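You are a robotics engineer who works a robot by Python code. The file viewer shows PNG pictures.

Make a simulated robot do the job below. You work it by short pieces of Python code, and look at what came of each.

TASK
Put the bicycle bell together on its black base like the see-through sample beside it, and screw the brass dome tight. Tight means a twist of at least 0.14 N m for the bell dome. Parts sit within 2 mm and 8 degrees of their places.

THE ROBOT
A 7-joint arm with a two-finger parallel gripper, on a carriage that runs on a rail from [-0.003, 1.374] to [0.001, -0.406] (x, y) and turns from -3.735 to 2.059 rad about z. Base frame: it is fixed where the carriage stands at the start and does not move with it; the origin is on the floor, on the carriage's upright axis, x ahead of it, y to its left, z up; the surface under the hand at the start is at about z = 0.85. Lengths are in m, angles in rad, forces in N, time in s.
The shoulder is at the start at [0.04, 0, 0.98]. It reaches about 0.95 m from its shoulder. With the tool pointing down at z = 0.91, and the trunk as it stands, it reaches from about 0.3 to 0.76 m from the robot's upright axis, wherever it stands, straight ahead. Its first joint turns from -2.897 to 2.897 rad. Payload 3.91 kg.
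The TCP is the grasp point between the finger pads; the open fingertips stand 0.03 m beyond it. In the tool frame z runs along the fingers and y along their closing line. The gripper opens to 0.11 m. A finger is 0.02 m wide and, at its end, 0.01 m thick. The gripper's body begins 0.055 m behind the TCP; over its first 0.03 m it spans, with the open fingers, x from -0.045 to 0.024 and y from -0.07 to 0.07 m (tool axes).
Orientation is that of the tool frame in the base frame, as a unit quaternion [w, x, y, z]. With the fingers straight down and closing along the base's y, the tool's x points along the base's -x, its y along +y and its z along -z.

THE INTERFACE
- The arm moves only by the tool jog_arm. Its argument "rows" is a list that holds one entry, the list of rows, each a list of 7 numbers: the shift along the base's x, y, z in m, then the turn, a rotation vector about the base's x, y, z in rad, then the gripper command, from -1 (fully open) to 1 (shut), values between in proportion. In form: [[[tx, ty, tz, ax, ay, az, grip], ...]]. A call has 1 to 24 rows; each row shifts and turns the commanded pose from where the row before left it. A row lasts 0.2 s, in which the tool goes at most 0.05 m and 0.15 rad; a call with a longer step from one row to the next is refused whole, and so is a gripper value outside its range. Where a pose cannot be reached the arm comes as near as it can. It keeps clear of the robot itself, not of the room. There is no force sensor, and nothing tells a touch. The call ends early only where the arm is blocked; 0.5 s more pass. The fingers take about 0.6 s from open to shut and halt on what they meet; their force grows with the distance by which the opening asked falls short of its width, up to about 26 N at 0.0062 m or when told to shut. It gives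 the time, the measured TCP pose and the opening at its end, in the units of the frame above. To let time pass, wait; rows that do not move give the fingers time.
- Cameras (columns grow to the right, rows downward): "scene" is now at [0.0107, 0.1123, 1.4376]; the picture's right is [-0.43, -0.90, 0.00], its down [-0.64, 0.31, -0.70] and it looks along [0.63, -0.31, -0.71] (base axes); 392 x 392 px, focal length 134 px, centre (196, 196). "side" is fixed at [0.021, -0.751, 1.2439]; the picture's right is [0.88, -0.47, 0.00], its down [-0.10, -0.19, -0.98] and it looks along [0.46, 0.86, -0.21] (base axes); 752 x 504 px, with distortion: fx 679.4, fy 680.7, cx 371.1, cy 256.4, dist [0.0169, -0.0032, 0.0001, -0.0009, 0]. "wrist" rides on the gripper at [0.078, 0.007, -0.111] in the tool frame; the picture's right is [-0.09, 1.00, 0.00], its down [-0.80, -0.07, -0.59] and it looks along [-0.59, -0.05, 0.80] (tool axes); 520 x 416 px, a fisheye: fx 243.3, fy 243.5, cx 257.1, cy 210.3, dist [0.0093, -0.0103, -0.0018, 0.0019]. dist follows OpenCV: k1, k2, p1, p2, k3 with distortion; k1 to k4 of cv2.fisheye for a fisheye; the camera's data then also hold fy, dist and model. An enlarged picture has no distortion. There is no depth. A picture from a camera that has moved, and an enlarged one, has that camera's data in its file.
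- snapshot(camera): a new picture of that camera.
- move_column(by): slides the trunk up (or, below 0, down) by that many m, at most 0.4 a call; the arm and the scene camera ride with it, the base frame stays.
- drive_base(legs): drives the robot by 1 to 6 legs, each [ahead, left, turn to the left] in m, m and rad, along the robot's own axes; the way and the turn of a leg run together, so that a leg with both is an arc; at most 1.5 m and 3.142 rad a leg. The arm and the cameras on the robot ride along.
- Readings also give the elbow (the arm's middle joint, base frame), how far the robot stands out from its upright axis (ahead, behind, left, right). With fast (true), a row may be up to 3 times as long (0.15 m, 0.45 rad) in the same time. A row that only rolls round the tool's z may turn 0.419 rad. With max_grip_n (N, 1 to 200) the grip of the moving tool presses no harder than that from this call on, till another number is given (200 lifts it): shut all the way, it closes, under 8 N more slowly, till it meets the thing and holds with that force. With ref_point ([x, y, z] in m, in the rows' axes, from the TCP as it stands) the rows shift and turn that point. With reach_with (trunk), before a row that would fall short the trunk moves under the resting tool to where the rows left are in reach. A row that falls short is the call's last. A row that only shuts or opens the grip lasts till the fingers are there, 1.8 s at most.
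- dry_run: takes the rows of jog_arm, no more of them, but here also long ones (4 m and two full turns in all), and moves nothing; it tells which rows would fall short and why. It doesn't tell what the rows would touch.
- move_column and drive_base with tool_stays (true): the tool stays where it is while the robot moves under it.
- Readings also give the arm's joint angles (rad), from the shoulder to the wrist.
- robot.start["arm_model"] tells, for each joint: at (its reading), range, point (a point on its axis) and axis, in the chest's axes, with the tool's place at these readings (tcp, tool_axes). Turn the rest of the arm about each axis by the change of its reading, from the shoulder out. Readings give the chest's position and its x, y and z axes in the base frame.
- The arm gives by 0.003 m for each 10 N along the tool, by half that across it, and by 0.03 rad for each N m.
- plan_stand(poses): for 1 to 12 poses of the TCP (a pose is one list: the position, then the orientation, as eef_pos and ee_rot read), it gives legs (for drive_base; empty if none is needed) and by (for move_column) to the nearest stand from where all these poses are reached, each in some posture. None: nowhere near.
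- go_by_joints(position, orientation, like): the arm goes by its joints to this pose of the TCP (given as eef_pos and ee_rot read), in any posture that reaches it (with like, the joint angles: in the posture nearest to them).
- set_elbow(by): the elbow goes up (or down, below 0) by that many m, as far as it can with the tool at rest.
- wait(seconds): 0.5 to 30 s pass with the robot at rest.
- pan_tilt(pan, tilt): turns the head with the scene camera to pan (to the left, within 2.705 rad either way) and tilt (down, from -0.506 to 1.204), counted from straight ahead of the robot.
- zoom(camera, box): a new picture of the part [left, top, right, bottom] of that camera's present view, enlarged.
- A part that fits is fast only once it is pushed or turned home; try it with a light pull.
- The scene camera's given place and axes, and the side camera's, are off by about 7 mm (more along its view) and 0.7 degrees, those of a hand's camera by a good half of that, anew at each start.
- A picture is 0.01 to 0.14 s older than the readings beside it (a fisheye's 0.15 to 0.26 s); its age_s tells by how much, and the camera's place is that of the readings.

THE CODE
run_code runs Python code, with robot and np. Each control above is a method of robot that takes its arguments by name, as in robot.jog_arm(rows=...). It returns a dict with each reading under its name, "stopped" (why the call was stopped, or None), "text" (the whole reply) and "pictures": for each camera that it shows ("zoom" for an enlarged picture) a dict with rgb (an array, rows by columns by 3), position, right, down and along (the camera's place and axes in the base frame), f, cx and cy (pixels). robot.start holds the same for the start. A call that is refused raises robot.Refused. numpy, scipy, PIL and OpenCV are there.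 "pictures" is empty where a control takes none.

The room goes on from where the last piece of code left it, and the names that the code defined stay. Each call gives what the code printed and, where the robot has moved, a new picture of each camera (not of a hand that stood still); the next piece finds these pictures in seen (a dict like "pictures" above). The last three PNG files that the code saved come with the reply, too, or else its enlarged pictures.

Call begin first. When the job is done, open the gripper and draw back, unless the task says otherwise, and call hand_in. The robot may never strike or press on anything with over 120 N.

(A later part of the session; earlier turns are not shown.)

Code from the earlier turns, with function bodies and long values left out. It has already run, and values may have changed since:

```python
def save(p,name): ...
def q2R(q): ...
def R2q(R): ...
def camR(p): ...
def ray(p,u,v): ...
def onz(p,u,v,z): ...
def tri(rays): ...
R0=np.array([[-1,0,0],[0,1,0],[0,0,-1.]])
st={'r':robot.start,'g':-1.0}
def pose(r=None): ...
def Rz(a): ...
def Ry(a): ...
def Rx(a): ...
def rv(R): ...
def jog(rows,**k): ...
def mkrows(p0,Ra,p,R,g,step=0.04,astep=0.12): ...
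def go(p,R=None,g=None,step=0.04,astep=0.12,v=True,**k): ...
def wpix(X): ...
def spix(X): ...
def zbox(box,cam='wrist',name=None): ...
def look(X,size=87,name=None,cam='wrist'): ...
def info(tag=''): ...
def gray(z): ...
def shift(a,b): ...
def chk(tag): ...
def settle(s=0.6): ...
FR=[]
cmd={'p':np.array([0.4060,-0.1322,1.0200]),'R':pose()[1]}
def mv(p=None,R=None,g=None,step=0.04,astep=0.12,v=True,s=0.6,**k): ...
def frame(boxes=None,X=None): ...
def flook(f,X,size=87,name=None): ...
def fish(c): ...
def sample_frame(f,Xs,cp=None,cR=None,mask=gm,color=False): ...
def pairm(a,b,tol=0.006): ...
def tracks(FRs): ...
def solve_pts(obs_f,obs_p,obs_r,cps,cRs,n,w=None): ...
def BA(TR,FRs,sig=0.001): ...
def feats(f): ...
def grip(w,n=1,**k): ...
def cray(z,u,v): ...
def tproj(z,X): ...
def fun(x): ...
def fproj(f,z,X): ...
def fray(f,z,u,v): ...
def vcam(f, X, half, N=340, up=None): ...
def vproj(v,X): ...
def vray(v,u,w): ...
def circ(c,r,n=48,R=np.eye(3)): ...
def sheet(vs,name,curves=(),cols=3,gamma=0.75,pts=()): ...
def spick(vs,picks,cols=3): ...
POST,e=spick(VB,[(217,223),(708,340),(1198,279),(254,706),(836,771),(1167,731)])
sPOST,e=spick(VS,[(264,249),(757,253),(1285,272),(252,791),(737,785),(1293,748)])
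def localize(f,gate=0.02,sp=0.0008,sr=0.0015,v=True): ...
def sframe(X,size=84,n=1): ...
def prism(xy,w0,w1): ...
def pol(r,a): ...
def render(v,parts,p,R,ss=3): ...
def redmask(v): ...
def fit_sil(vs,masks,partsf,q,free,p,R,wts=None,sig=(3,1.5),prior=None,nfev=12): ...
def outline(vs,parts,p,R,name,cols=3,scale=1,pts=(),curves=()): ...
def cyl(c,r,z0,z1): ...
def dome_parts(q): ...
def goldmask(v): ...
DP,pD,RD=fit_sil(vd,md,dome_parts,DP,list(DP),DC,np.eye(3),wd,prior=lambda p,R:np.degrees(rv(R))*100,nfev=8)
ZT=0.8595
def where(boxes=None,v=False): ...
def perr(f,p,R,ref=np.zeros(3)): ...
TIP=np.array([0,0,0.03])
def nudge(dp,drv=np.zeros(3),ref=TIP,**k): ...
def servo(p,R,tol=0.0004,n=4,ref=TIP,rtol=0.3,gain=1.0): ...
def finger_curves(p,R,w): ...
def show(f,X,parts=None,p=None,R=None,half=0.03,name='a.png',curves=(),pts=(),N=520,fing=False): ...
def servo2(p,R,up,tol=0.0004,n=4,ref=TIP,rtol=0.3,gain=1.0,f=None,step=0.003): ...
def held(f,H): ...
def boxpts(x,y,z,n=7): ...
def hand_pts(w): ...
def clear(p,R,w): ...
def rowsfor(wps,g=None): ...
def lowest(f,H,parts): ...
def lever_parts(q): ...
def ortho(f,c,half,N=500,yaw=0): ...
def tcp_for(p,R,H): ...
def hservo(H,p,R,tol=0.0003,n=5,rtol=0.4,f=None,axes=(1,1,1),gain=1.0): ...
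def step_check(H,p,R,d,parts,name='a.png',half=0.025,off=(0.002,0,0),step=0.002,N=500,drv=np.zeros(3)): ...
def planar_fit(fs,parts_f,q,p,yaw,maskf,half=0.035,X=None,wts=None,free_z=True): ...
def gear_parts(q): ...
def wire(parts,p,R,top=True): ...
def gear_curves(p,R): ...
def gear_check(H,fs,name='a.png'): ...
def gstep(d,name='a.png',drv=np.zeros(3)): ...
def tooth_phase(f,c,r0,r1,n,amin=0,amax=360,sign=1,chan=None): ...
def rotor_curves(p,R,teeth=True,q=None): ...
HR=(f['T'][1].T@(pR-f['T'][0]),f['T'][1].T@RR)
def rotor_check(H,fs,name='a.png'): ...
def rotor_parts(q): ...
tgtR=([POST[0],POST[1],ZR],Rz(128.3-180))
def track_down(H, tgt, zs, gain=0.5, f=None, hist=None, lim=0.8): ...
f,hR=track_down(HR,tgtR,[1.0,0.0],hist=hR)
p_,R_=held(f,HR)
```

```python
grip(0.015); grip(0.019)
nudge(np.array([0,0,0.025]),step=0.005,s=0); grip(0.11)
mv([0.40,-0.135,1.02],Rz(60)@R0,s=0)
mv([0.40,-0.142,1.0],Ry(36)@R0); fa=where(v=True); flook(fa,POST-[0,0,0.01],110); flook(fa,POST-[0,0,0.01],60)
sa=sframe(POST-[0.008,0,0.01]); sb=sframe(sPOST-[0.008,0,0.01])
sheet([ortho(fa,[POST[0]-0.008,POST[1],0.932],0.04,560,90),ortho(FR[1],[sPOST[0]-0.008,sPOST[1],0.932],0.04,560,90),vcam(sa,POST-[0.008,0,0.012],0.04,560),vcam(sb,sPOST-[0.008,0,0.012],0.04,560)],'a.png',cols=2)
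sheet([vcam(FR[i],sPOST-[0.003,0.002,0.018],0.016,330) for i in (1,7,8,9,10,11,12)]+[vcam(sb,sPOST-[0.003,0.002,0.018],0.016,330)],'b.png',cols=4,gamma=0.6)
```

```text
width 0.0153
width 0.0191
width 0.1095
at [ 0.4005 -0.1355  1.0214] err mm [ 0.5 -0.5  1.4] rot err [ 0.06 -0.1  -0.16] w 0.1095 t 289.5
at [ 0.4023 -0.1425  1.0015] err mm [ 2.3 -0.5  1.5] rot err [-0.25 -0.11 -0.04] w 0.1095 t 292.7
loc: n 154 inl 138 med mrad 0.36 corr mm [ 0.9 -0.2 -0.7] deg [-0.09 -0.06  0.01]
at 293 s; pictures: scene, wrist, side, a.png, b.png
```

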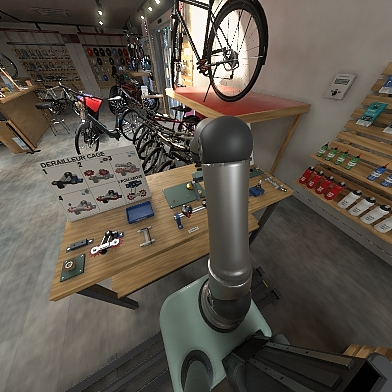

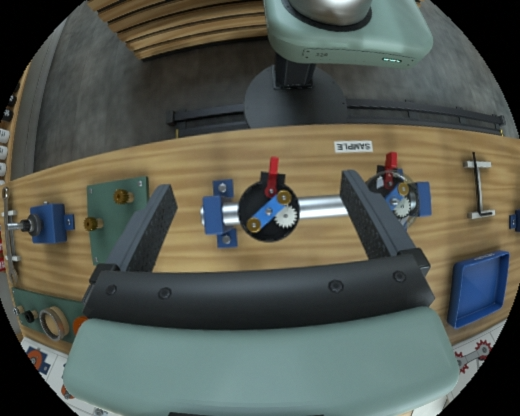

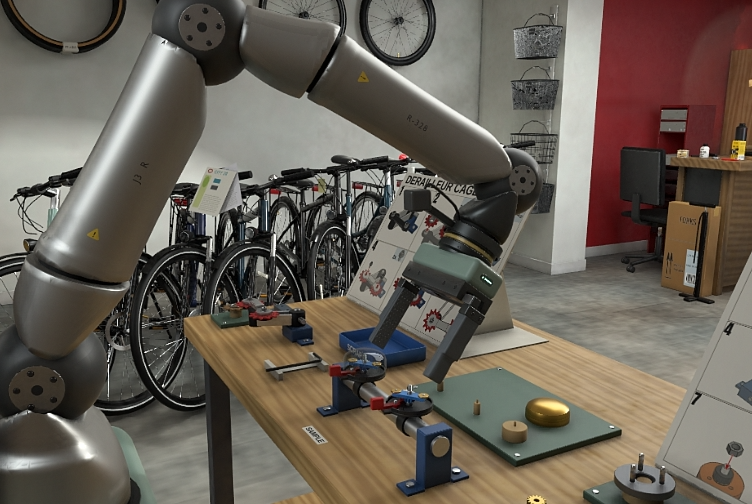

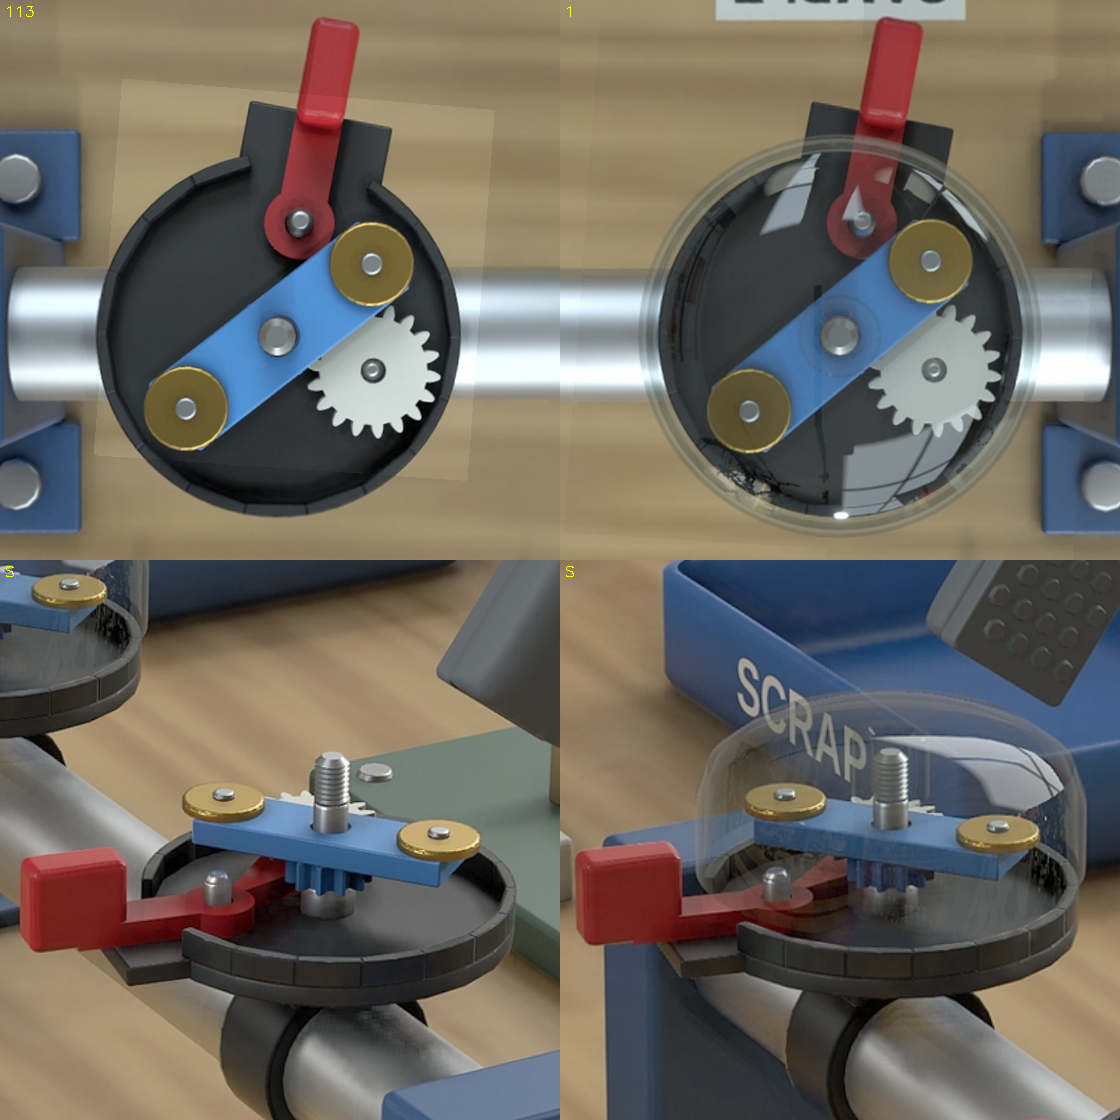

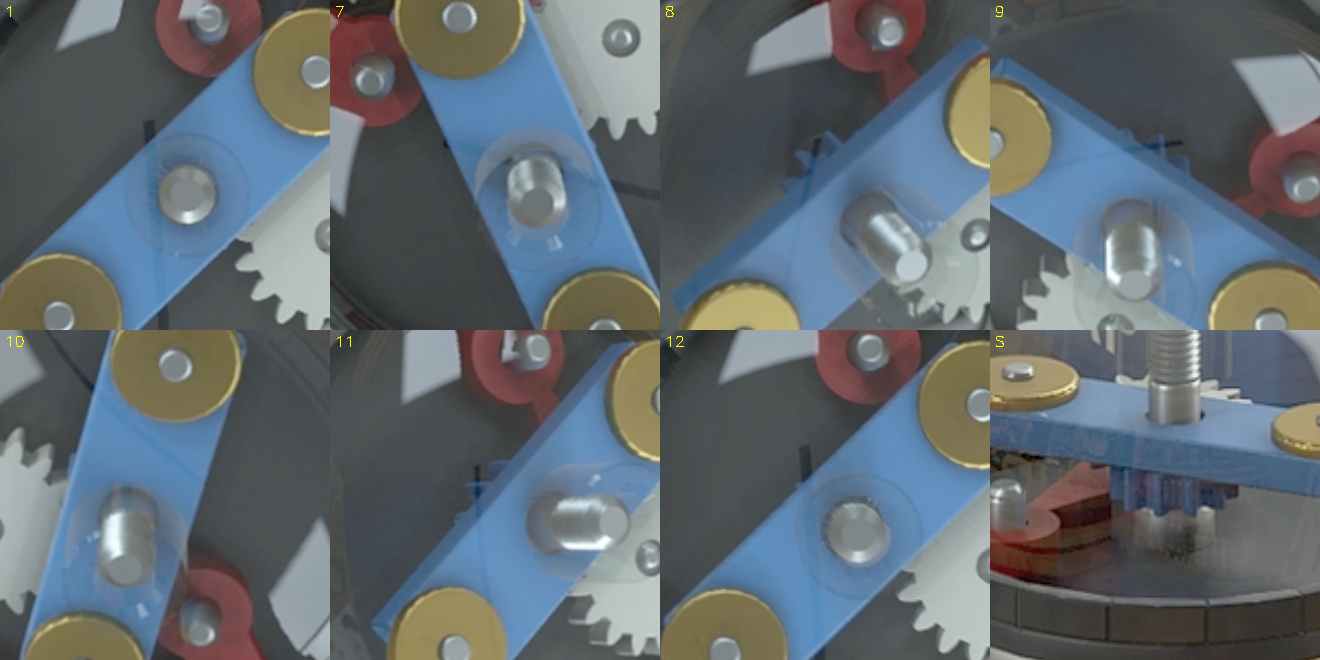

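```python
def dome_curves(p,R=np.eye(3)):
    return [circ(p,DP['R']/1000,72,R),circ(p+R@[0,0,DP['h2']/1000],DP['R2']/1000,72,R)]
ps=np.array([sPOST[0],sPOST[1],0.9255])
outline([vcam(sb,ps+[0,0,0.008],0.034,560),vcam(FR[8],ps+[0,0,0.008],0.036,560)],dome_parts(DP),ps,np.eye(3),'b.png',cols=2)
pD[2]=ZT
Rg5=Rz(45)@R0; pg5=pD+[0,0,0.002]-Rg5@TIP
mv([0.45,-0.14,1.03],R0,s=0); grip(0.066); mv([0.58,-0.137,1.0],Rg5,s=0); mv(pg5+[0,0,0.04],step=0.025)
f=servo(pg5+[0,0,0.026],Rg5,n=2,tol=0.0008,rtol=0.2)
nudge(np.array([0,0,-0.02]),step=0.005); f=servo(pg5+[0,0,0.006],Rg5,n=2,tol=0.0008,rtol=0.2)
nudge(np.array([0,0,-0.006]),step=0.003); f=servo(pg5,Rg5,n=4,tol=0.0006,gain=0.7)
show(f,pD+[0,0,0.01],dome_parts(DP),pD,np.eye(3),fing=True,N=480,half=0.042,curves=dome_curves(pD))
```

```text
at [ 0.4513 -0.1416  1.0324] err mm [ 1.3 -1.6  2.4] rot err [ 0.   -0.11 -0.23] w 0.1095 t 294.3
width 0.0655
at [ 0.5836 -0.1383  0.9985] err mm [ 3.6 -1.3 -1.5] rot err [ 0.49 -0.29 -0.23] w 0.0655 t 298.6
at [ 0.6119 -0.1394  0.9324] err mm [ 3.3 -2.4  0.9] rot err [ 0.49 -0.29 -0.33] w 0.0655 t 300.2
 err mm [ 4.42 -1.23 15.03] deg [ 0.39 -0.26 -0.23] inl 20 read-vis [-0.9 -1.  -0.1]
 err mm [-1.03 -0.54 -0.43] deg [-0.02 -0.07  0.25] inl 22 read-vis [-0.2 -0.1  0.7]
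 err mm [-0.51  0.48 -0.3 ] deg [-0.04 -0.09 -0.24] inl 20 read-vis [ 0.7  0.6 -1.1]
 err mm [0.24 1.2  1.66] deg [-0.06 -0.01 -0.24] inl 21 read-vis [ 0.7  0.7 -0.3]
 err mm [-0.11  0.34 -0.3 ] deg [-0.06  0.01  0.26] inl 22 read-vis [ 0.1 -1.3  0.3]
 err mm [ 0.16  0.94 -0.56] deg [-0.02 -0.05  0.27] inl 16 read-vis [ 1.3  0.5 -0. ]
 err mm [-0.37 -0.02  0.71] deg [-0.04 -0.11  0.25] inl 18 read-vis [ 0.1 -0.5  1.1]
 err mm [-0.39  0.46 -1.19] deg [-0.03 -0.06  0.25] inl 15 read-vis [-0.1 -0.5  0.4]
 err mm [-0.76 -0.72 -1.01] deg [-0.05 -0.04  0.24] inl 19 read-vis [ 0.5  0.9 -0.2]
 err mm [-0.22  0.19  0.12] deg [-0.07 -0.01  0.26] inl 18 read-vis [ 0.6  0.1 -0.9]
at 312 s; pictures: scene, wrist, side, b.png, a.png
```

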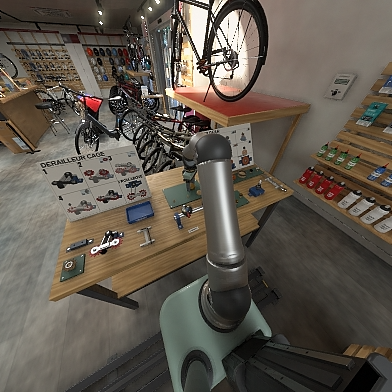

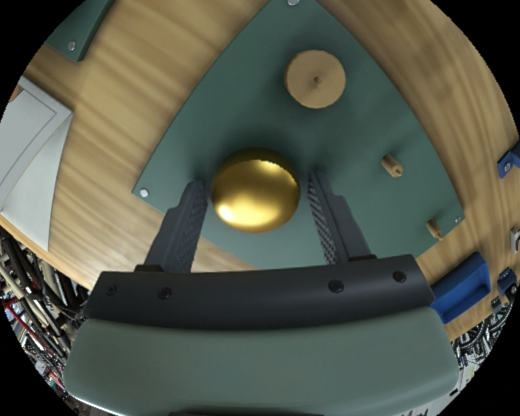

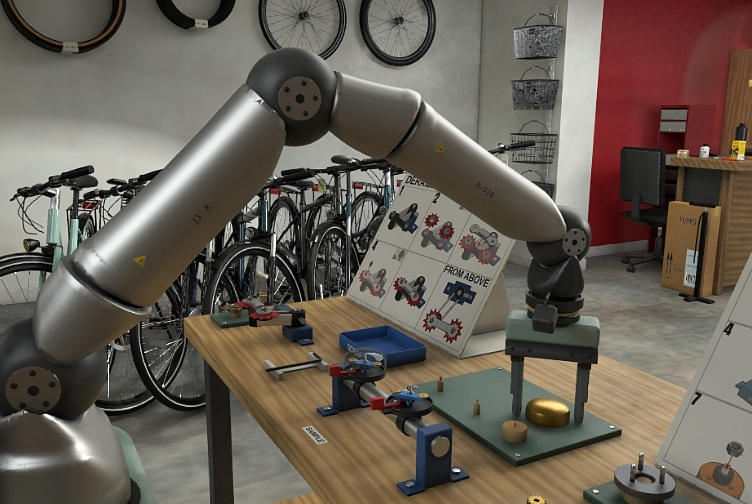

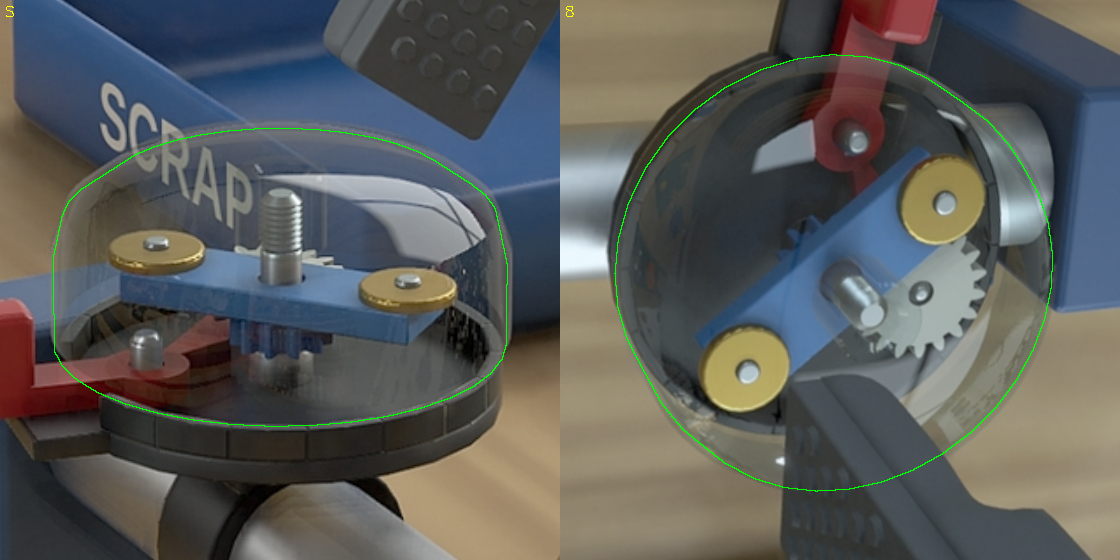

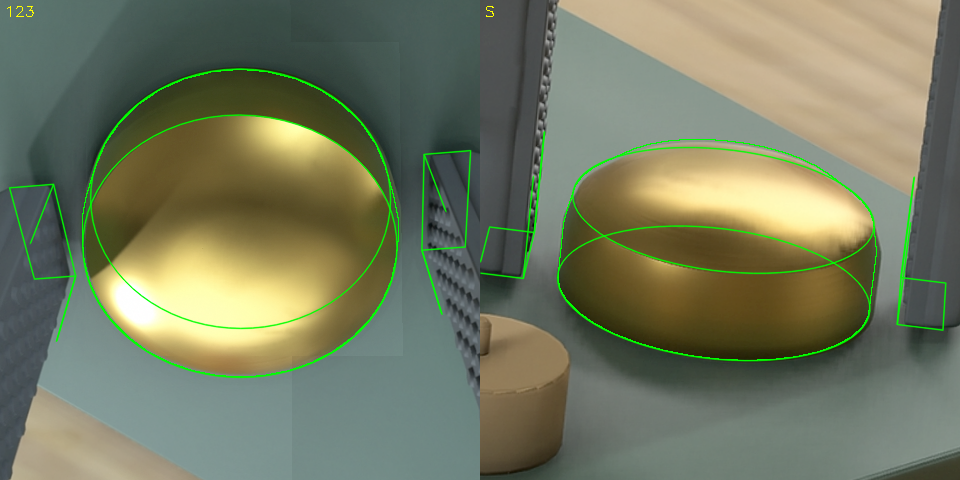

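```python
grip(0.0,max_grip_n=6); grip(0.0,max_grip_n=12)
HD=(f['T'][1].T@(pD-f['T'][0]),f['T'][1].T@Rz(45)); HD[0][1]=0; print(HD[0])
nudge(np.array([0,0,0.02]),step=0.005,s=0); mv([0.58,-0.137,1.02],s=0,step=0.025); mv([0.45,-0.15,1.04],Rz(58)@R0,s=0,step=0.025)
mv([0.38,-0.17,1.06],Rz(60)@Ry(55)@R0,astep=0.08); f=where(v=True); p_,R_=held(f,HD); f['side']=sframe(p_+R_@[0,0,0.008],90); fU=f
sheet([vcam(f['side'],p_+R_@[0,0,0.008],0.036,700)],'a.png',cols=1,curves=[circ(p_,DP['R']/1000,72,R_),np.array([p_,p_+R_@[0,0,0.02]])],gamma=0.6,pts=[p_+R_@[0,0,z] for z in (0,0.005,0.01,0.015,0.02)])
print(st['r']['width'])
```

```text
width 0.0549
width 0.0548
[-0.      0.      0.0321]
at [ 0.5805 -0.1397  1.0182] err mm [ 0.5 -2.7 -1.8] rot err [ 0.2  -0.37  0.06] w 0.0548 t 317.1
at [ 0.4518 -0.15    1.0427] err mm [1.8 0.  2.7] rot err [ 0.17 -0.3   0.05] w 0.0548 t 318.7
at [ 0.3811 -0.1706  1.0603] err mm [ 1.1 -0.6  0.3] rot err [ 0.04 -0.25  0.1 ] w 0.0548 t 322.5
loc: n 34 inl 23 med mrad 1.16 corr mm [-0.6  1.3  0.5] deg [ 0.02  0.02 -0.07]
0.0548
at 322 s; pictures: scene, wrist, side, a.png
```

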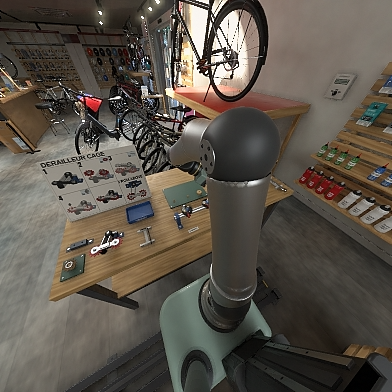

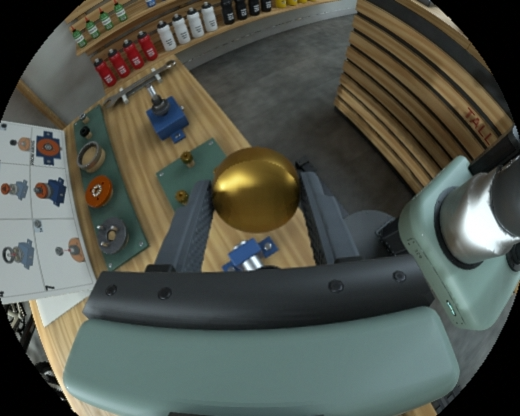

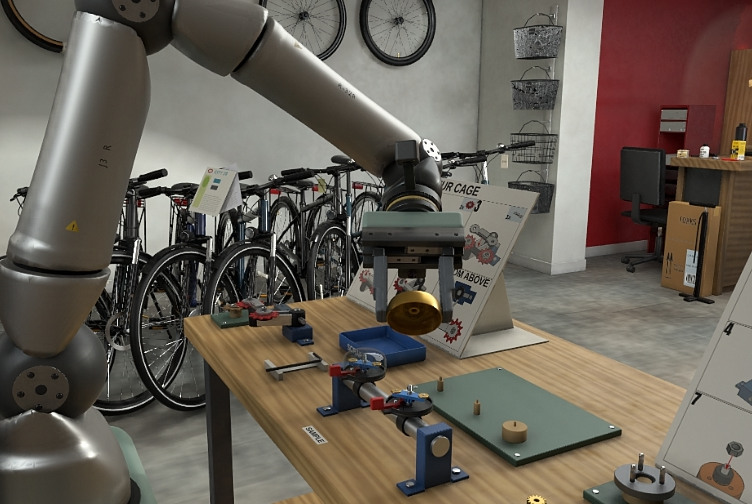

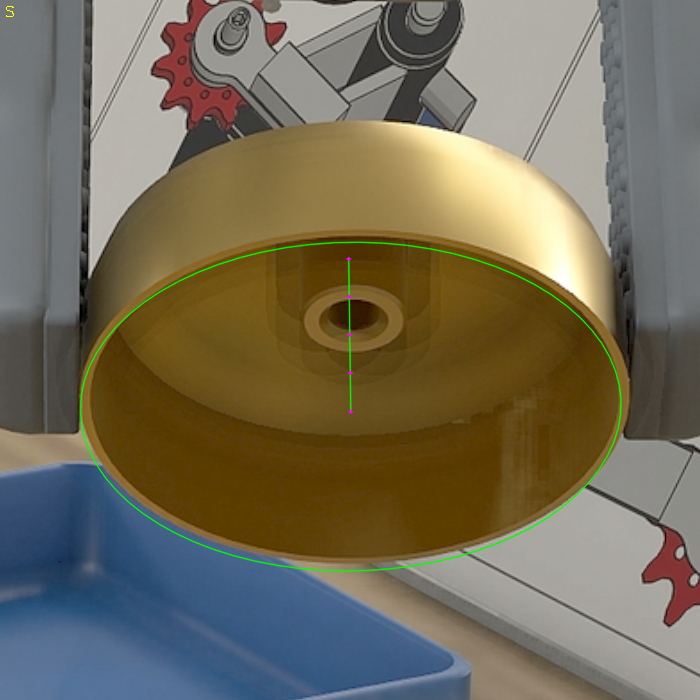

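```python
ZD=0.926
tgtD=([POST[0],POST[1],ZD],Rz(47))
pt,Rt=tcp_for(*tgtD,HD)
mv([0.40,-0.14,1.04],Rt,astep=0.08,s=0); mv(pt+[0,0,0.035],Rt,step=0.015)
f=hservo(HD,np.array(tgtD[0])+[0,0,0.024],tgtD[1],tol=0.001,n=2,rtol=0.15)
p_,R_=held(f,HD); flook(f,p_+[0,0,0.01],110); show(f,p_+[0,0,0.006],dome_parts(DP),p_,R_,N=700,half=0.034,pts=[POST],curves=dome_curves(p_,R_)[1:])
```

```text
at [ 0.3995 -0.1416  1.0407] err mm [-0.5 -1.6  0.7] rot err [-0.11 -0.44  0.03] w 0.0548 t 325.5
at [ 0.4012 -0.135   0.9935] err mm [ 1.  -0.5  0.4] rot err [-0.15 -0.33  0.03] w 0.0548 t 327.4
 err mm [ 1.38 -0.85 11.85] deg [-0.2  -0.34  0.05] inl 94 vis-cmd [ 1.2 -0.7  0.9]
 err mm [ 0.08  0.93 -0.74] deg [0.07 0.   0.06] inl 102 vis-cmd [1.3 0.2 0.1]
 err mm [ 0.63 -0.28  1.1 ] deg [0.02 0.01 0.06] inl 80 vis-cmd [ 1.9 -0.1  1.2]
at 330 s; pictures: scene, wrist, side, a.png
```

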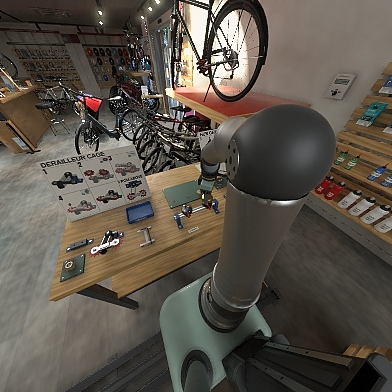

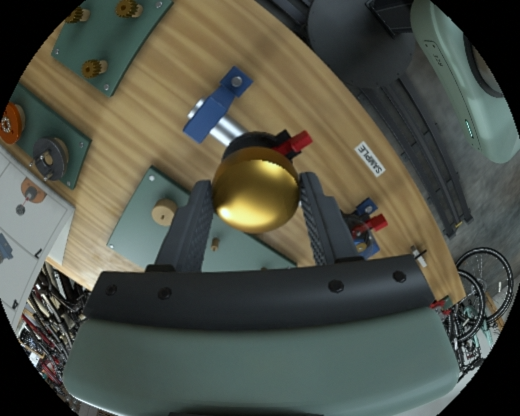

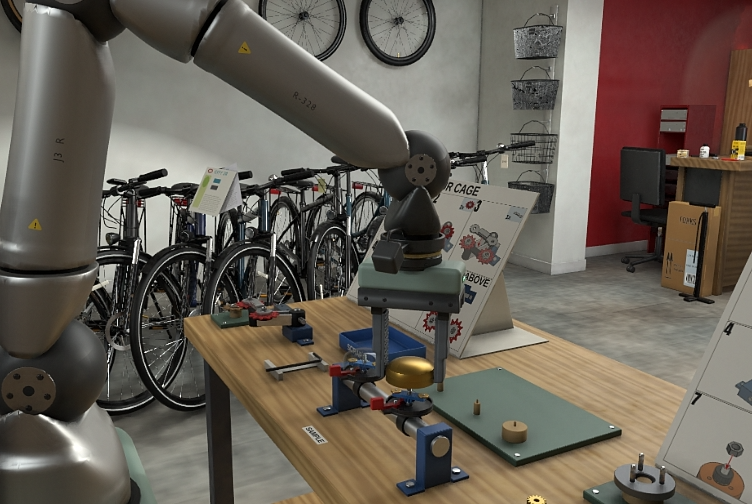

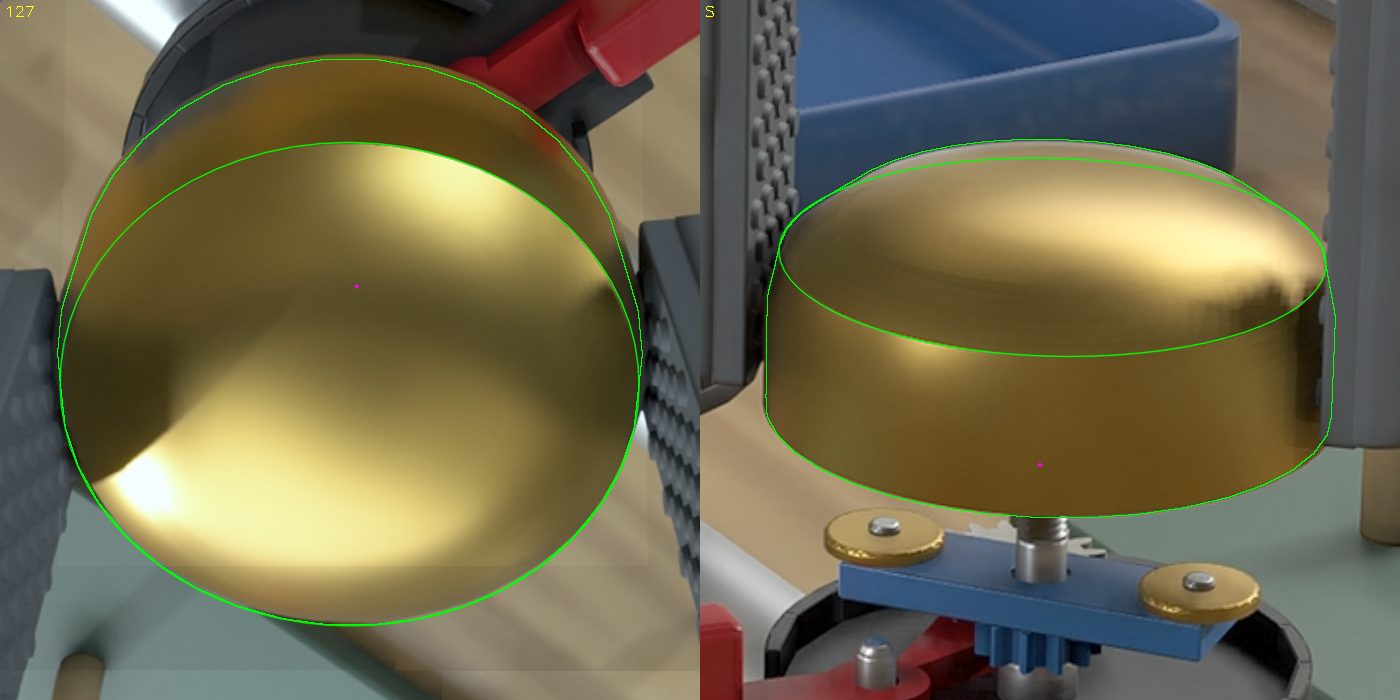

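```python
f,hD=track_down(HD,tgtD,[17,13,10.5,9,8],f=f)
offD=np.mean(hD,0); print(offD*1000)
p_,R_=held(f,HD); show(f,p_+[0,0,0.006],dome_parts(DP),p_,R_,N=480,half=0.036,curves=dome_curves(p_,R_)[1:])
```

```text
err mm [ 0.17  0.36 16.69] deg [0.04 0.01 0.06] inl 91 vis-cmd [2.1 0.3 0.9] w 0.0548
 err mm [-0.8  -0.41 13.62] deg [ 0.08 -0.03  0.07] inl 86 vis-cmd [ 1.2 -0.4  1.7] w 0.0548
 err mm [ 0.19  0.24 10.56] deg [ 0.08 -0.04  0.05] inl 78 vis-cmd [1.9 0.2 1.3] w 0.0548
 err mm [0.22 0.33 8.31] deg [ 0.05 -0.    0.06] inl 92 vis-cmd [2.  0.3 0.6] w 0.0548
 err mm [0.29 0.27 8.4 ] deg [ 0.07 -0.02  0.07] inl 85 vis-cmd [2.1 0.4 1.5] w 0.0548
[2.0416 0.0285 1.1996]
at 337 s; pictures: scene, wrist, side, a.png
```

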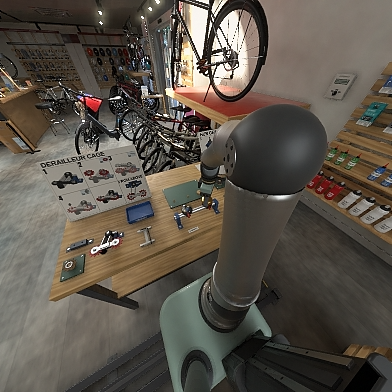

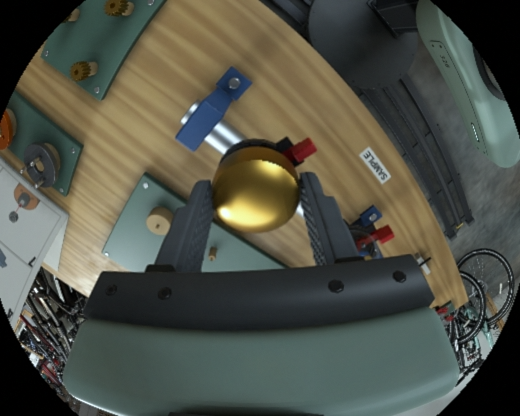

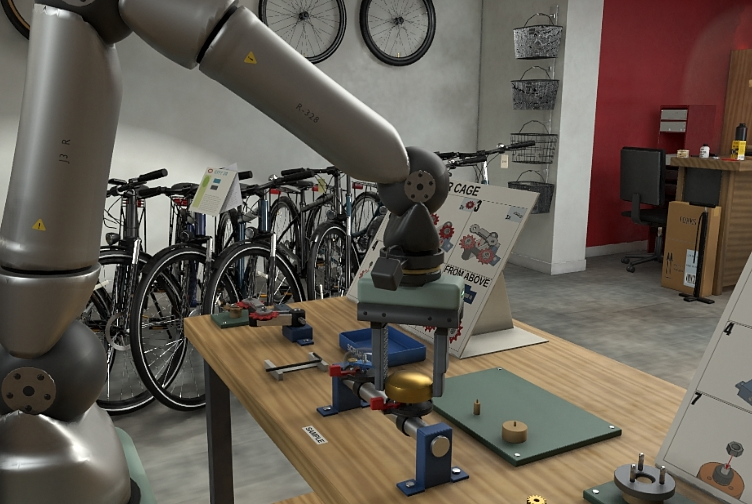

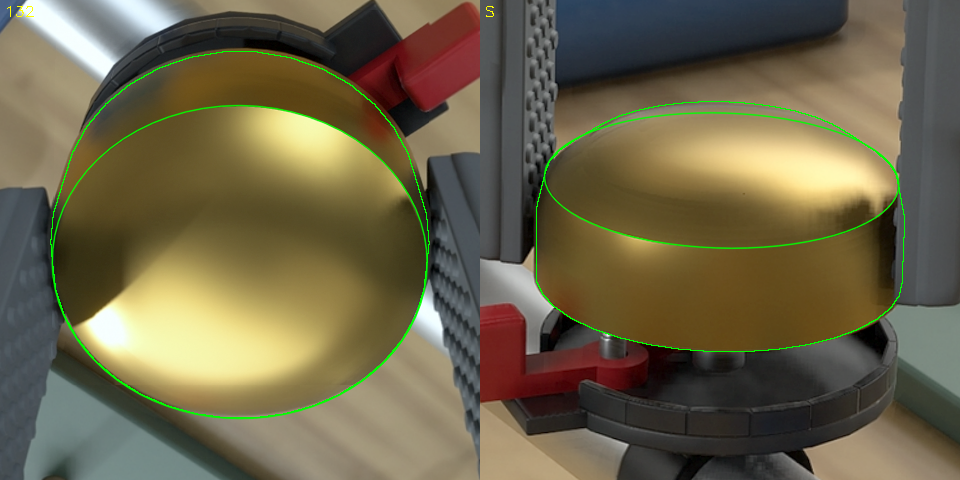

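```python
def rimz(sf=None,az=range(195,290,10)):
    sf=sf or sframe([POST[0],POST[1],0.934],84); zs=np.arange(0.918,0.942,0.00005); out=[]
    for a in az:
        aa=np.radians(a+np.linspace(-2,2,7))
        Xs=np.stack([POST[0]+0.028*np.cos(aa)[None]+0*zs[:,None],POST[1]+0.028*np.sin(aa)[None]+0*zs[:,None],zs[:,None]+0*aa[None]],-1)
        im,ok=sample_frame(sf,Xs,mask=None,color=True); im=im.mean(1); s=np.minimum(im[:,0],im[:,1]*1.6)-im[:,2]; s=np.minimum(s,(im[:,1]-im[:,2])*1.6)
        g=np.convolve(s,np.r_[np.ones(8),0,-np.ones(8)]/8,'same'); g[:12]=0; g[-12:]=0
        k=np.argmax(g); out.append((zs[k]-ZD)*1000 if g[k]>12 else np.nan)
    return np.round(out,2),sf
DY={'yaw':47.}
Rbase=Rz(-47)@cmd['R']
def dome_to(z,yaw=None,s=0.6,astep=0.12):
    yaw=DY['yaw'] if yaw is None else yaw
    R=Rz(yaw)@Rbase; p=np.array([POST[0],POST[1],ZD+z/1000])-offD-R@HD[0]
    mv(p,R,v=False,step=0.002,astep=astep,s=s); DY['yaw']=yaw; DY['z']=z
def dstate(tag=''):
    f=where(); p_,R_=held(f,HD); e=(p_-[POST[0],POST[1],ZD])*1000; er=np.degrees(rv(f['T'][1]@(Rz(DY['yaw'])@R0).T))
    rz,sf=rimz(); f['side']=sf; f['er']=er
    print(tag,'cmd z',round(DY.get('z',0),2),'yaw',DY['yaw'],'| hand',np.round(e,2),'rot',np.round(er,2),'inl',f.get('ninl'),'| rim',np.round(np.nanmedian(rz),2),rz[[0,3,6,9]],'w',st['r']['width'])
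    return f
f=dstate()
for z in (7,6,5,4):
    dome_to(z); f=dstate()
p_,R_=held(f,HD); show(f,p_+[0,0,0.006],dome_parts(DP),p_,R_,N=480,half=0.036,curves=dome_curves(p_,R_)[1:])
```

```text
cmd z 0 yaw 47.0 | hand [0.27 0.29 8.37] rot [-0.01 -0.04  0.33] inl 86 | rim 8.85 [9.  8.9 8.8 8.7] w 0.0548
 cmd z 7 yaw 47.0 | hand [-0.19 -0.58  7.25] rot [-0.04 -0.03  0.31] inl 89 | rim 7.22 [7.4  7.25 7.15 7.  ] w 0.0548
 cmd z 6 yaw 47.0 | hand [-0.21 -0.56  6.04] rot [-0.01 -0.06  0.32] inl 86 | rim 6.07 [6.25 6.1  6.   5.85] w 0.0548
 cmd z 5 yaw 47.0 | hand [ 0.1  -0.5   4.64] rot [-0.    0.04  0.36] inl 77 | rim 4.25 [4.4  4.3  4.2  4.05] w 0.0548
 cmd z 4 yaw 47.0 | hand [ 0.1  -0.48  4.62] rot [-0.02  0.07  0.35] inl 84 | rim 4.25 [4.4  4.3  4.2  4.05] w 0.0548
at 341 s; pictures: scene, wrist, side, a.png
```

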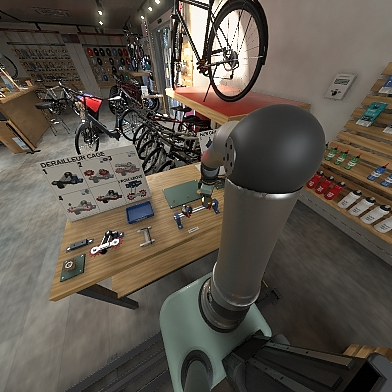

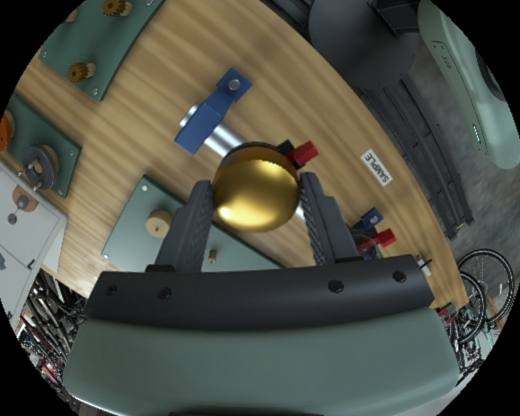

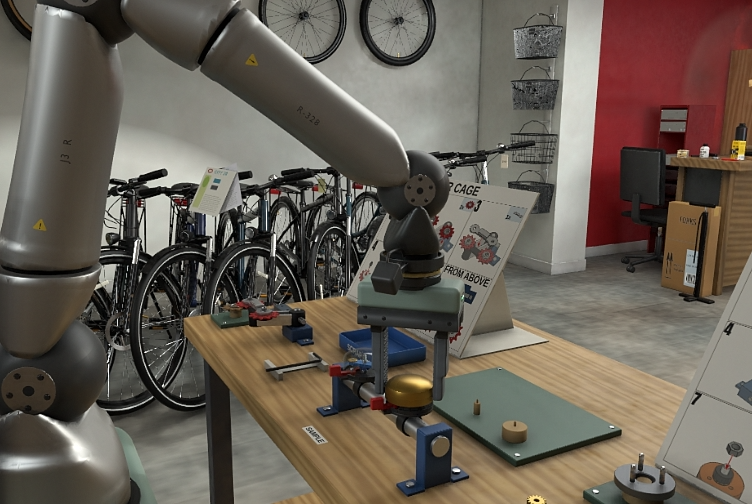

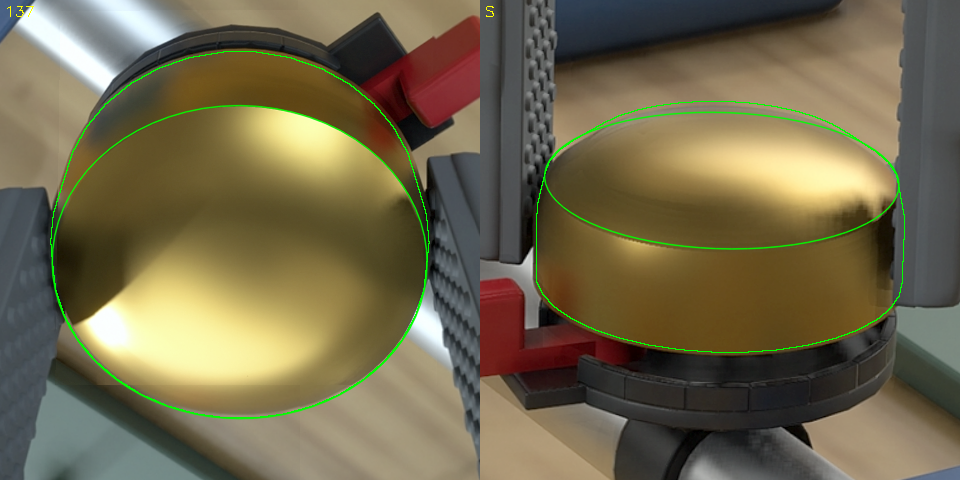

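```python
dome_to(3.2); f=dstate()
dome_to(3.1,10,astep=0.08); f=dstate()
dome_to(2.9,-68,astep=0.1); f=dstate()
p_,R_=held(f,HD); show(f,p_+[0,0,0.006],dome_parts(DP),p_,R_,N=480,half=0.04,curves=dome_curves(p_,R_)[1:]); print(st['r']['joint angles'])
```

```text
cmd z 3.2 yaw 47.0 | hand [-0.01 -0.35  4.5 ] rot [-0.08  0.03  0.31] inl 85 | rim 4.25 [4.4  4.3  4.2  4.05] w 0.0548
 cmd z 3.1 yaw 10 | hand [-0.01 -0.3   4.34] rot [ 0.11 -0.28 -0.03] inl 131 | rim 4.18 [4.3 4.2 4.1 nan] w 0.0548
 cmd z 2.9 yaw -68 | hand [-0.17 -0.36  4.04] rot [-0.14 -0.17  0.25] inl 53 | rim 3.95 [ nan 4.   3.95 3.8 ] w 0.0548
[0.222, 0.098, -0.143, 2.124, 0.016, 0.918, 0.81]
at 348 s; pictures: scene, wrist, side, a.png
```

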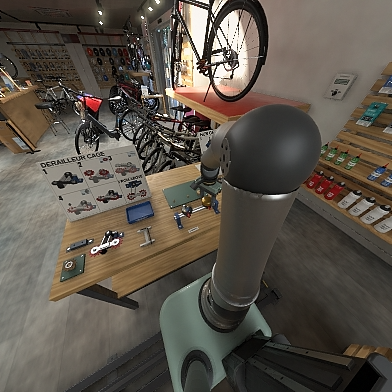

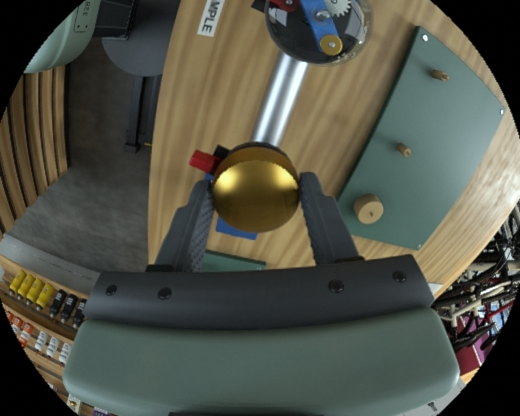

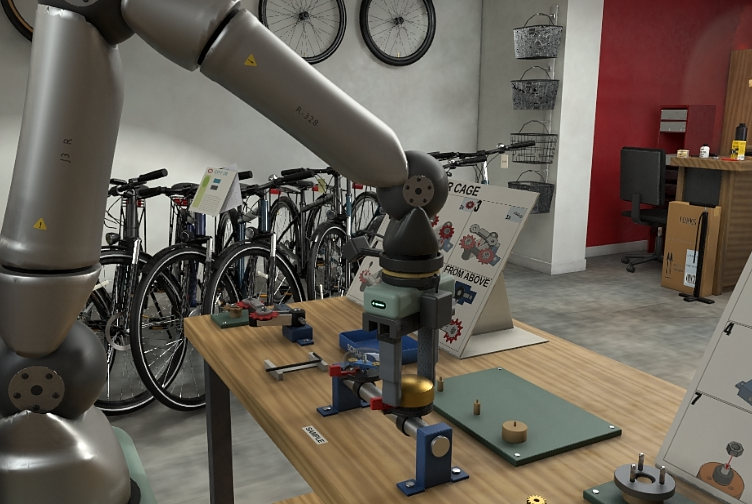

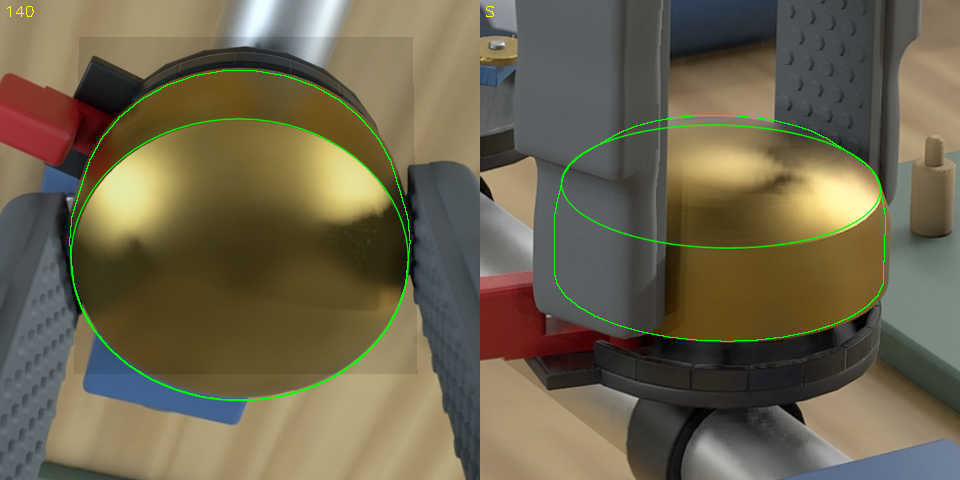

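```python
offD=offD+np.array([0.00005,0.0003,0])
dome_to(5.4); f=dstate('pull')
dome_to(4.0); grip(0.063); f=dstate('open')
dome_to(4.0,47); f=dstate('back')
show(f,[POST[0],POST[1],0.935],N=440,half=0.04)
```

```text
pull cmd z 5.4 yaw -68 | hand [-0.22 -0.35  4.07] rot [-0.16 -0.16  0.27] inl 43 | rim 3.92 [ nan 4.05 3.9  3.8 ] w 0.0548
width 0.0629
open cmd z 4.0 yaw -68 | hand [-0.72 -1.36  4.06] rot [-0.15 -0.16  0.27] inl 47 | rim 3.95 [ nan 4.05 3.95 3.8 ] w 0.0629
back cmd z 4.0 yaw 47 | hand [-0.18 -0.86  3.18] rot [ 0.37 -0.   -0.  ] inl 89 | rim 3.98 [4.15 4.05 3.95 3.8 ] w 0.0629
at 356 s; pictures: scene, wrist, side, a.png
```

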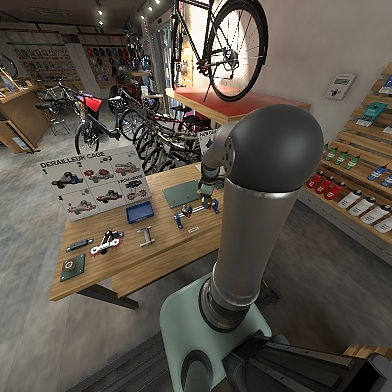

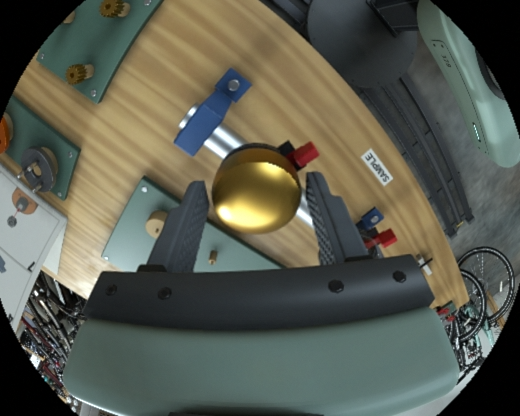

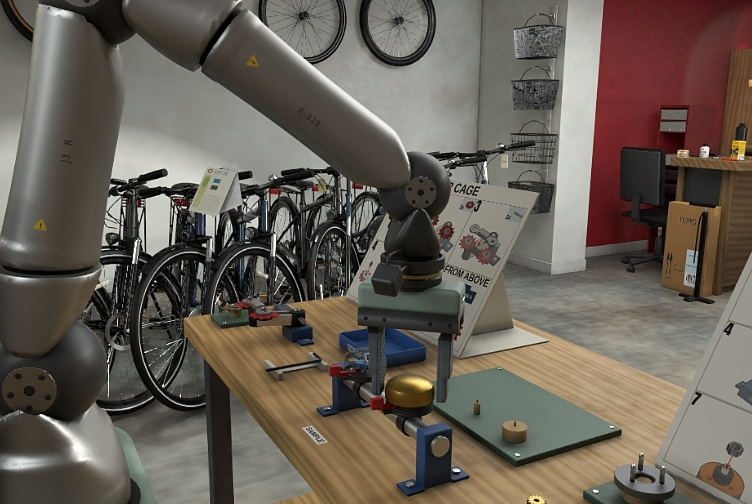

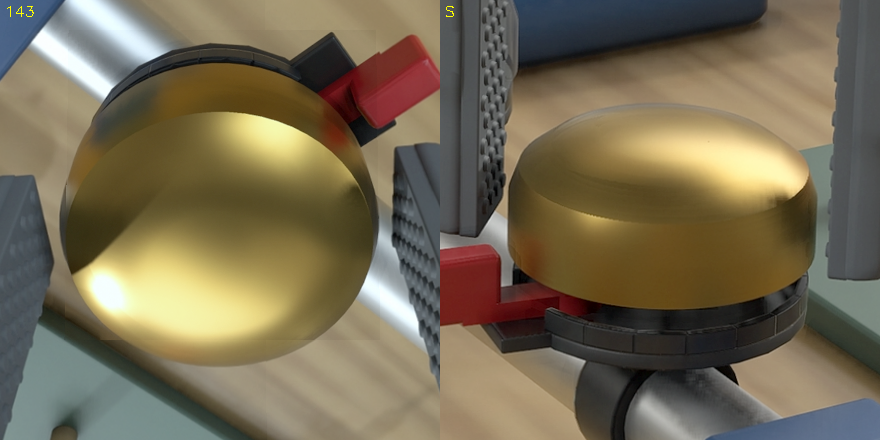

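```python
def rimz(sf=None,az=range(195,290,10)):
    sf=sf or sframe([POST[0],POST[1],0.934],84); zs=np.arange(0.921,0.936,0.00005); out=[]
    for a in az:
        aa=np.radians(a+np.linspace(-3,3,15))
        Xs=np.stack([POST[0]+0.028*np.cos(aa)[None]+0*zs[:,None],POST[1]+0.028*np.sin(aa)[None]+0*zs[:,None],zs[:,None]+0*aa[None]],-1)
        im,ok=sample_frame(sf,Xs,mask=None,color=True); im=im.mean(1); s=np.minimum(im[:,0],im[:,1]*1.6)-im[:,2]; s=np.minimum(s,(im[:,1]-im[:,2])*1.6)
        g=np.convolve(s,np.r_[np.ones(8),0,-np.ones(8)]/8,'same'); g[:12]=0; g[-12:]=0
        k=np.argmax(g); w=np.maximum(g-0.6*g[k],0)*(np.abs(np.arange(len(g))-k)<12)
        out.append(((w@zs)/w.sum()-ZD)*1000 if g[k]>12 else np.nan)
    return np.round(out,2),sf
AX=np.array([-0.05,-0.33])/1000
offD=offD+np.array([-0.0002,-0.0006,-0.0003])
HIST=[]
def stroke(rim,F=5,y1=-68,meas=True):
    global offD
    dome_to(rim+0.1,47,s=0)
    grip(0.0,max_grip_n=F); w=st['r']['width']
    dome_to(rim-0.2,y1,astep=0.1)
    f1=where(); er1=np.degrees(rv(f1['T'][1]@(Rz(y1)@R0).T))
    grip(0.063)
    f2=where(); er2=np.degrees(rv(f2['T'][1]@(Rz(y1)@R0).T)); e2=held(f2,HD)[0]-[POST[0],POST[1],ZD+DY['z']/1000]
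    dome_to(rim-0.15,47,astep=0.14)
    f=where(); e3=held(f,HD)[0]-[POST[0],POST[1],ZD+DY['z']/1000]
    offD=offD+0.25*((e2+e3)/2-np.r_[AX,0])
    rz,sf=rimz(); r=float(np.nanmean(rz[1:-1])); f['side']=sf
    print('w',w,'rim',round(r,2),'adv',round(rim-r,2),'yaw err held/open',round(er1[2],2),round(er2[2],2),'free err',np.round(e2*1000,1),np.round(e3*1000,1),'t',st['r']['time'])
    HIST.append(r); return r,f
rz,_=rimz(); rim=float(np.nanmean(rz[1:-1])); print(rz,rim)
for i in range(5):
    r,f=stroke(rim); adv=rim-r; rim=r
    if adv<0.17: break
show(f,[POST[0],POST[1],0.935],N=440,half=0.04)
```

```text
[4.13 4.08 4.09 4.06 4.   3.96 3.94 3.91 3.88 3.8 ] 3.9899999999999998
width 0.0553
width 0.0627
w 0.0553 rim 3.74 adv 0.25 yaw err held/open 0.2 0.18 free err [-0.1 -0.5 -0.1] [-0.1  0.8  0.5] t 369.4
width 0.0548
width 0.0628
w 0.0548 rim 3.49 adv 0.25 yaw err held/open -0.27 -0.29 free err [-0.1 -0.4  0.4] [0.3 0.5 0.9] t 381.9
width 0.0553
width 0.0627
w 0.0553 rim 3.24 adv 0.26 yaw err held/open -0.02 -0.06 free err [-0.1 -0.8  0.4] [0.1 0.1 0.5] t 394.7
width 0.0553
width 0.063
w 0.0553 rim 2.98 adv 0.25 yaw err held/open -0.18 -0.19 free err [-0.1 -0.4  0.7] [-0.  -0.1  1.2] t 406.9
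width 0.0551
width 0.0626
w 0.0551 rim 2.73 adv 0.25 yaw err held/open -0.14 -0.15 free err [-0.2 -0.4  0.9] [ 1.7 -0.4  1.5] t 419.0
at 419 s; pictures: scene, wrist, side, a.png
```

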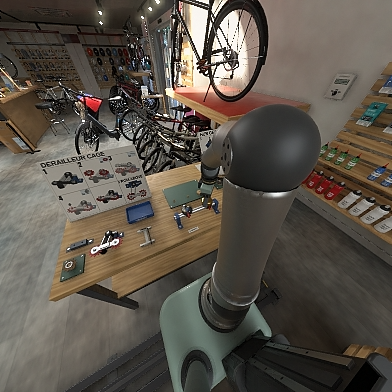

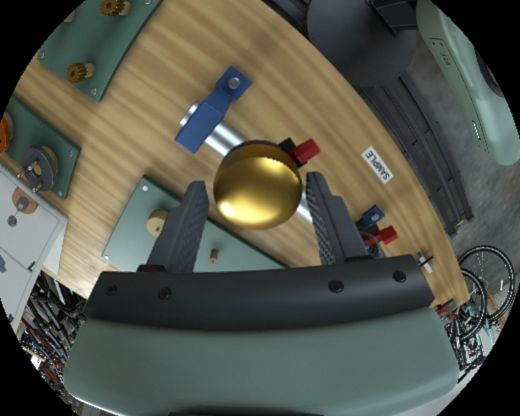

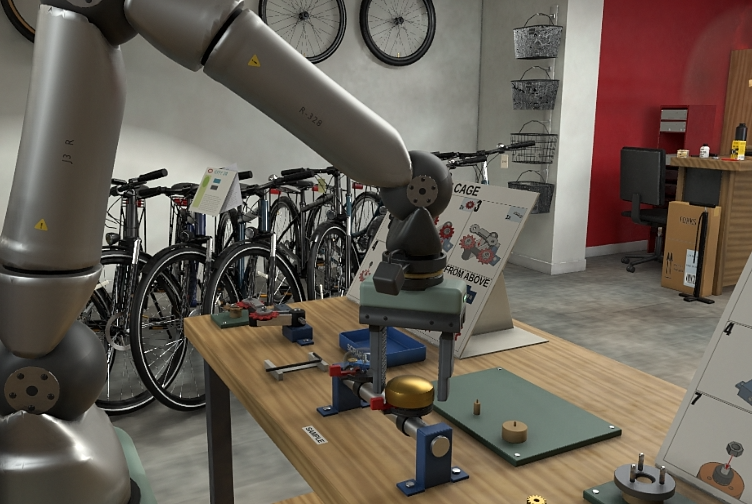

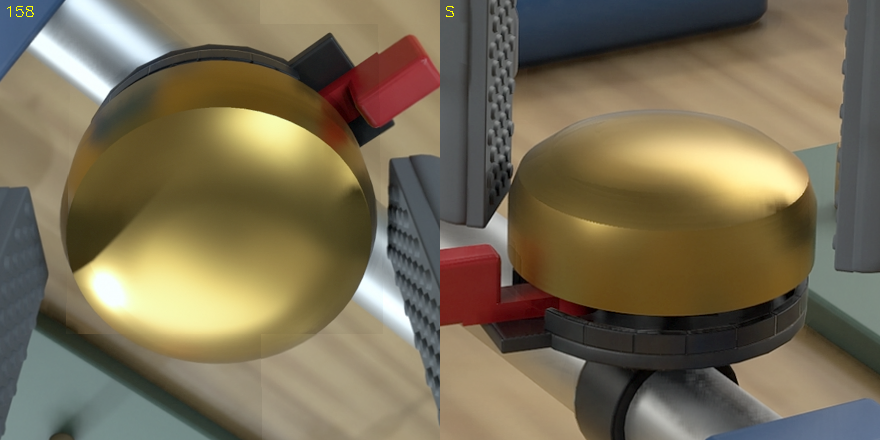

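```python
for i in range(7):
    r,f=stroke(rim,F=4); adv=rim-r; rim=r
    if adv<0.22: break
show(f,[POST[0],POST[1],0.935],N=440,half=0.04)
```

```text
width 0.0551
width 0.0629
w 0.0551 rim 2.48 adv 0.25 yaw err held/open -0.11 -0.12 free err [-0.  -0.8  0.2] [0.3 0.3 0.8] t 431.3
width 0.0551
width 0.0628
w 0.0551 rim 2.24 adv 0.24 yaw err held/open -0.11 -0.09 free err [-0.3 -0.3  1.2] [-0.5 -0.2  0.7] t 443.5
width 0.0553
width 0.0629
w 0.0553 rim 1.98 adv 0.26 yaw err held/open -0.22 -0.23 free err [-0.6 -1.5  1. ] [-0.1  0.2  0.9] t 455.7
width 0.0551
width 0.0627
w 0.0551 rim 1.73 adv 0.25 yaw err held/open -0.38 -0.4 free err [-0.1 -0.6  1. ] [0.1 0.3 1.4] t 467.6
width 0.055
width 0.0627
w 0.055 rim 1.47 adv 0.26 yaw err held/open -0.24 -0.24 free err [-0.1 -0.5  0.9] [ 0.5 -0.6  1. ] t 480.1
width 0.055
width 0.0629
w 0.055 rim 1.22 adv 0.25 yaw err held/open -0.19 -0.2 free err [-0.6 -1.5  0.8] [0.2 0.4 0.9] t 492.3
width 0.0551
width 0.0635
w 0.0551 rim 1.03 adv 0.19 yaw err held/open -0.29 -0.29 free err [ 0.4 -0.1  0.9] [-0.7  0.2  1.3] t 505.1
at 505 s; pictures: scene, wrist, side, a.png
```

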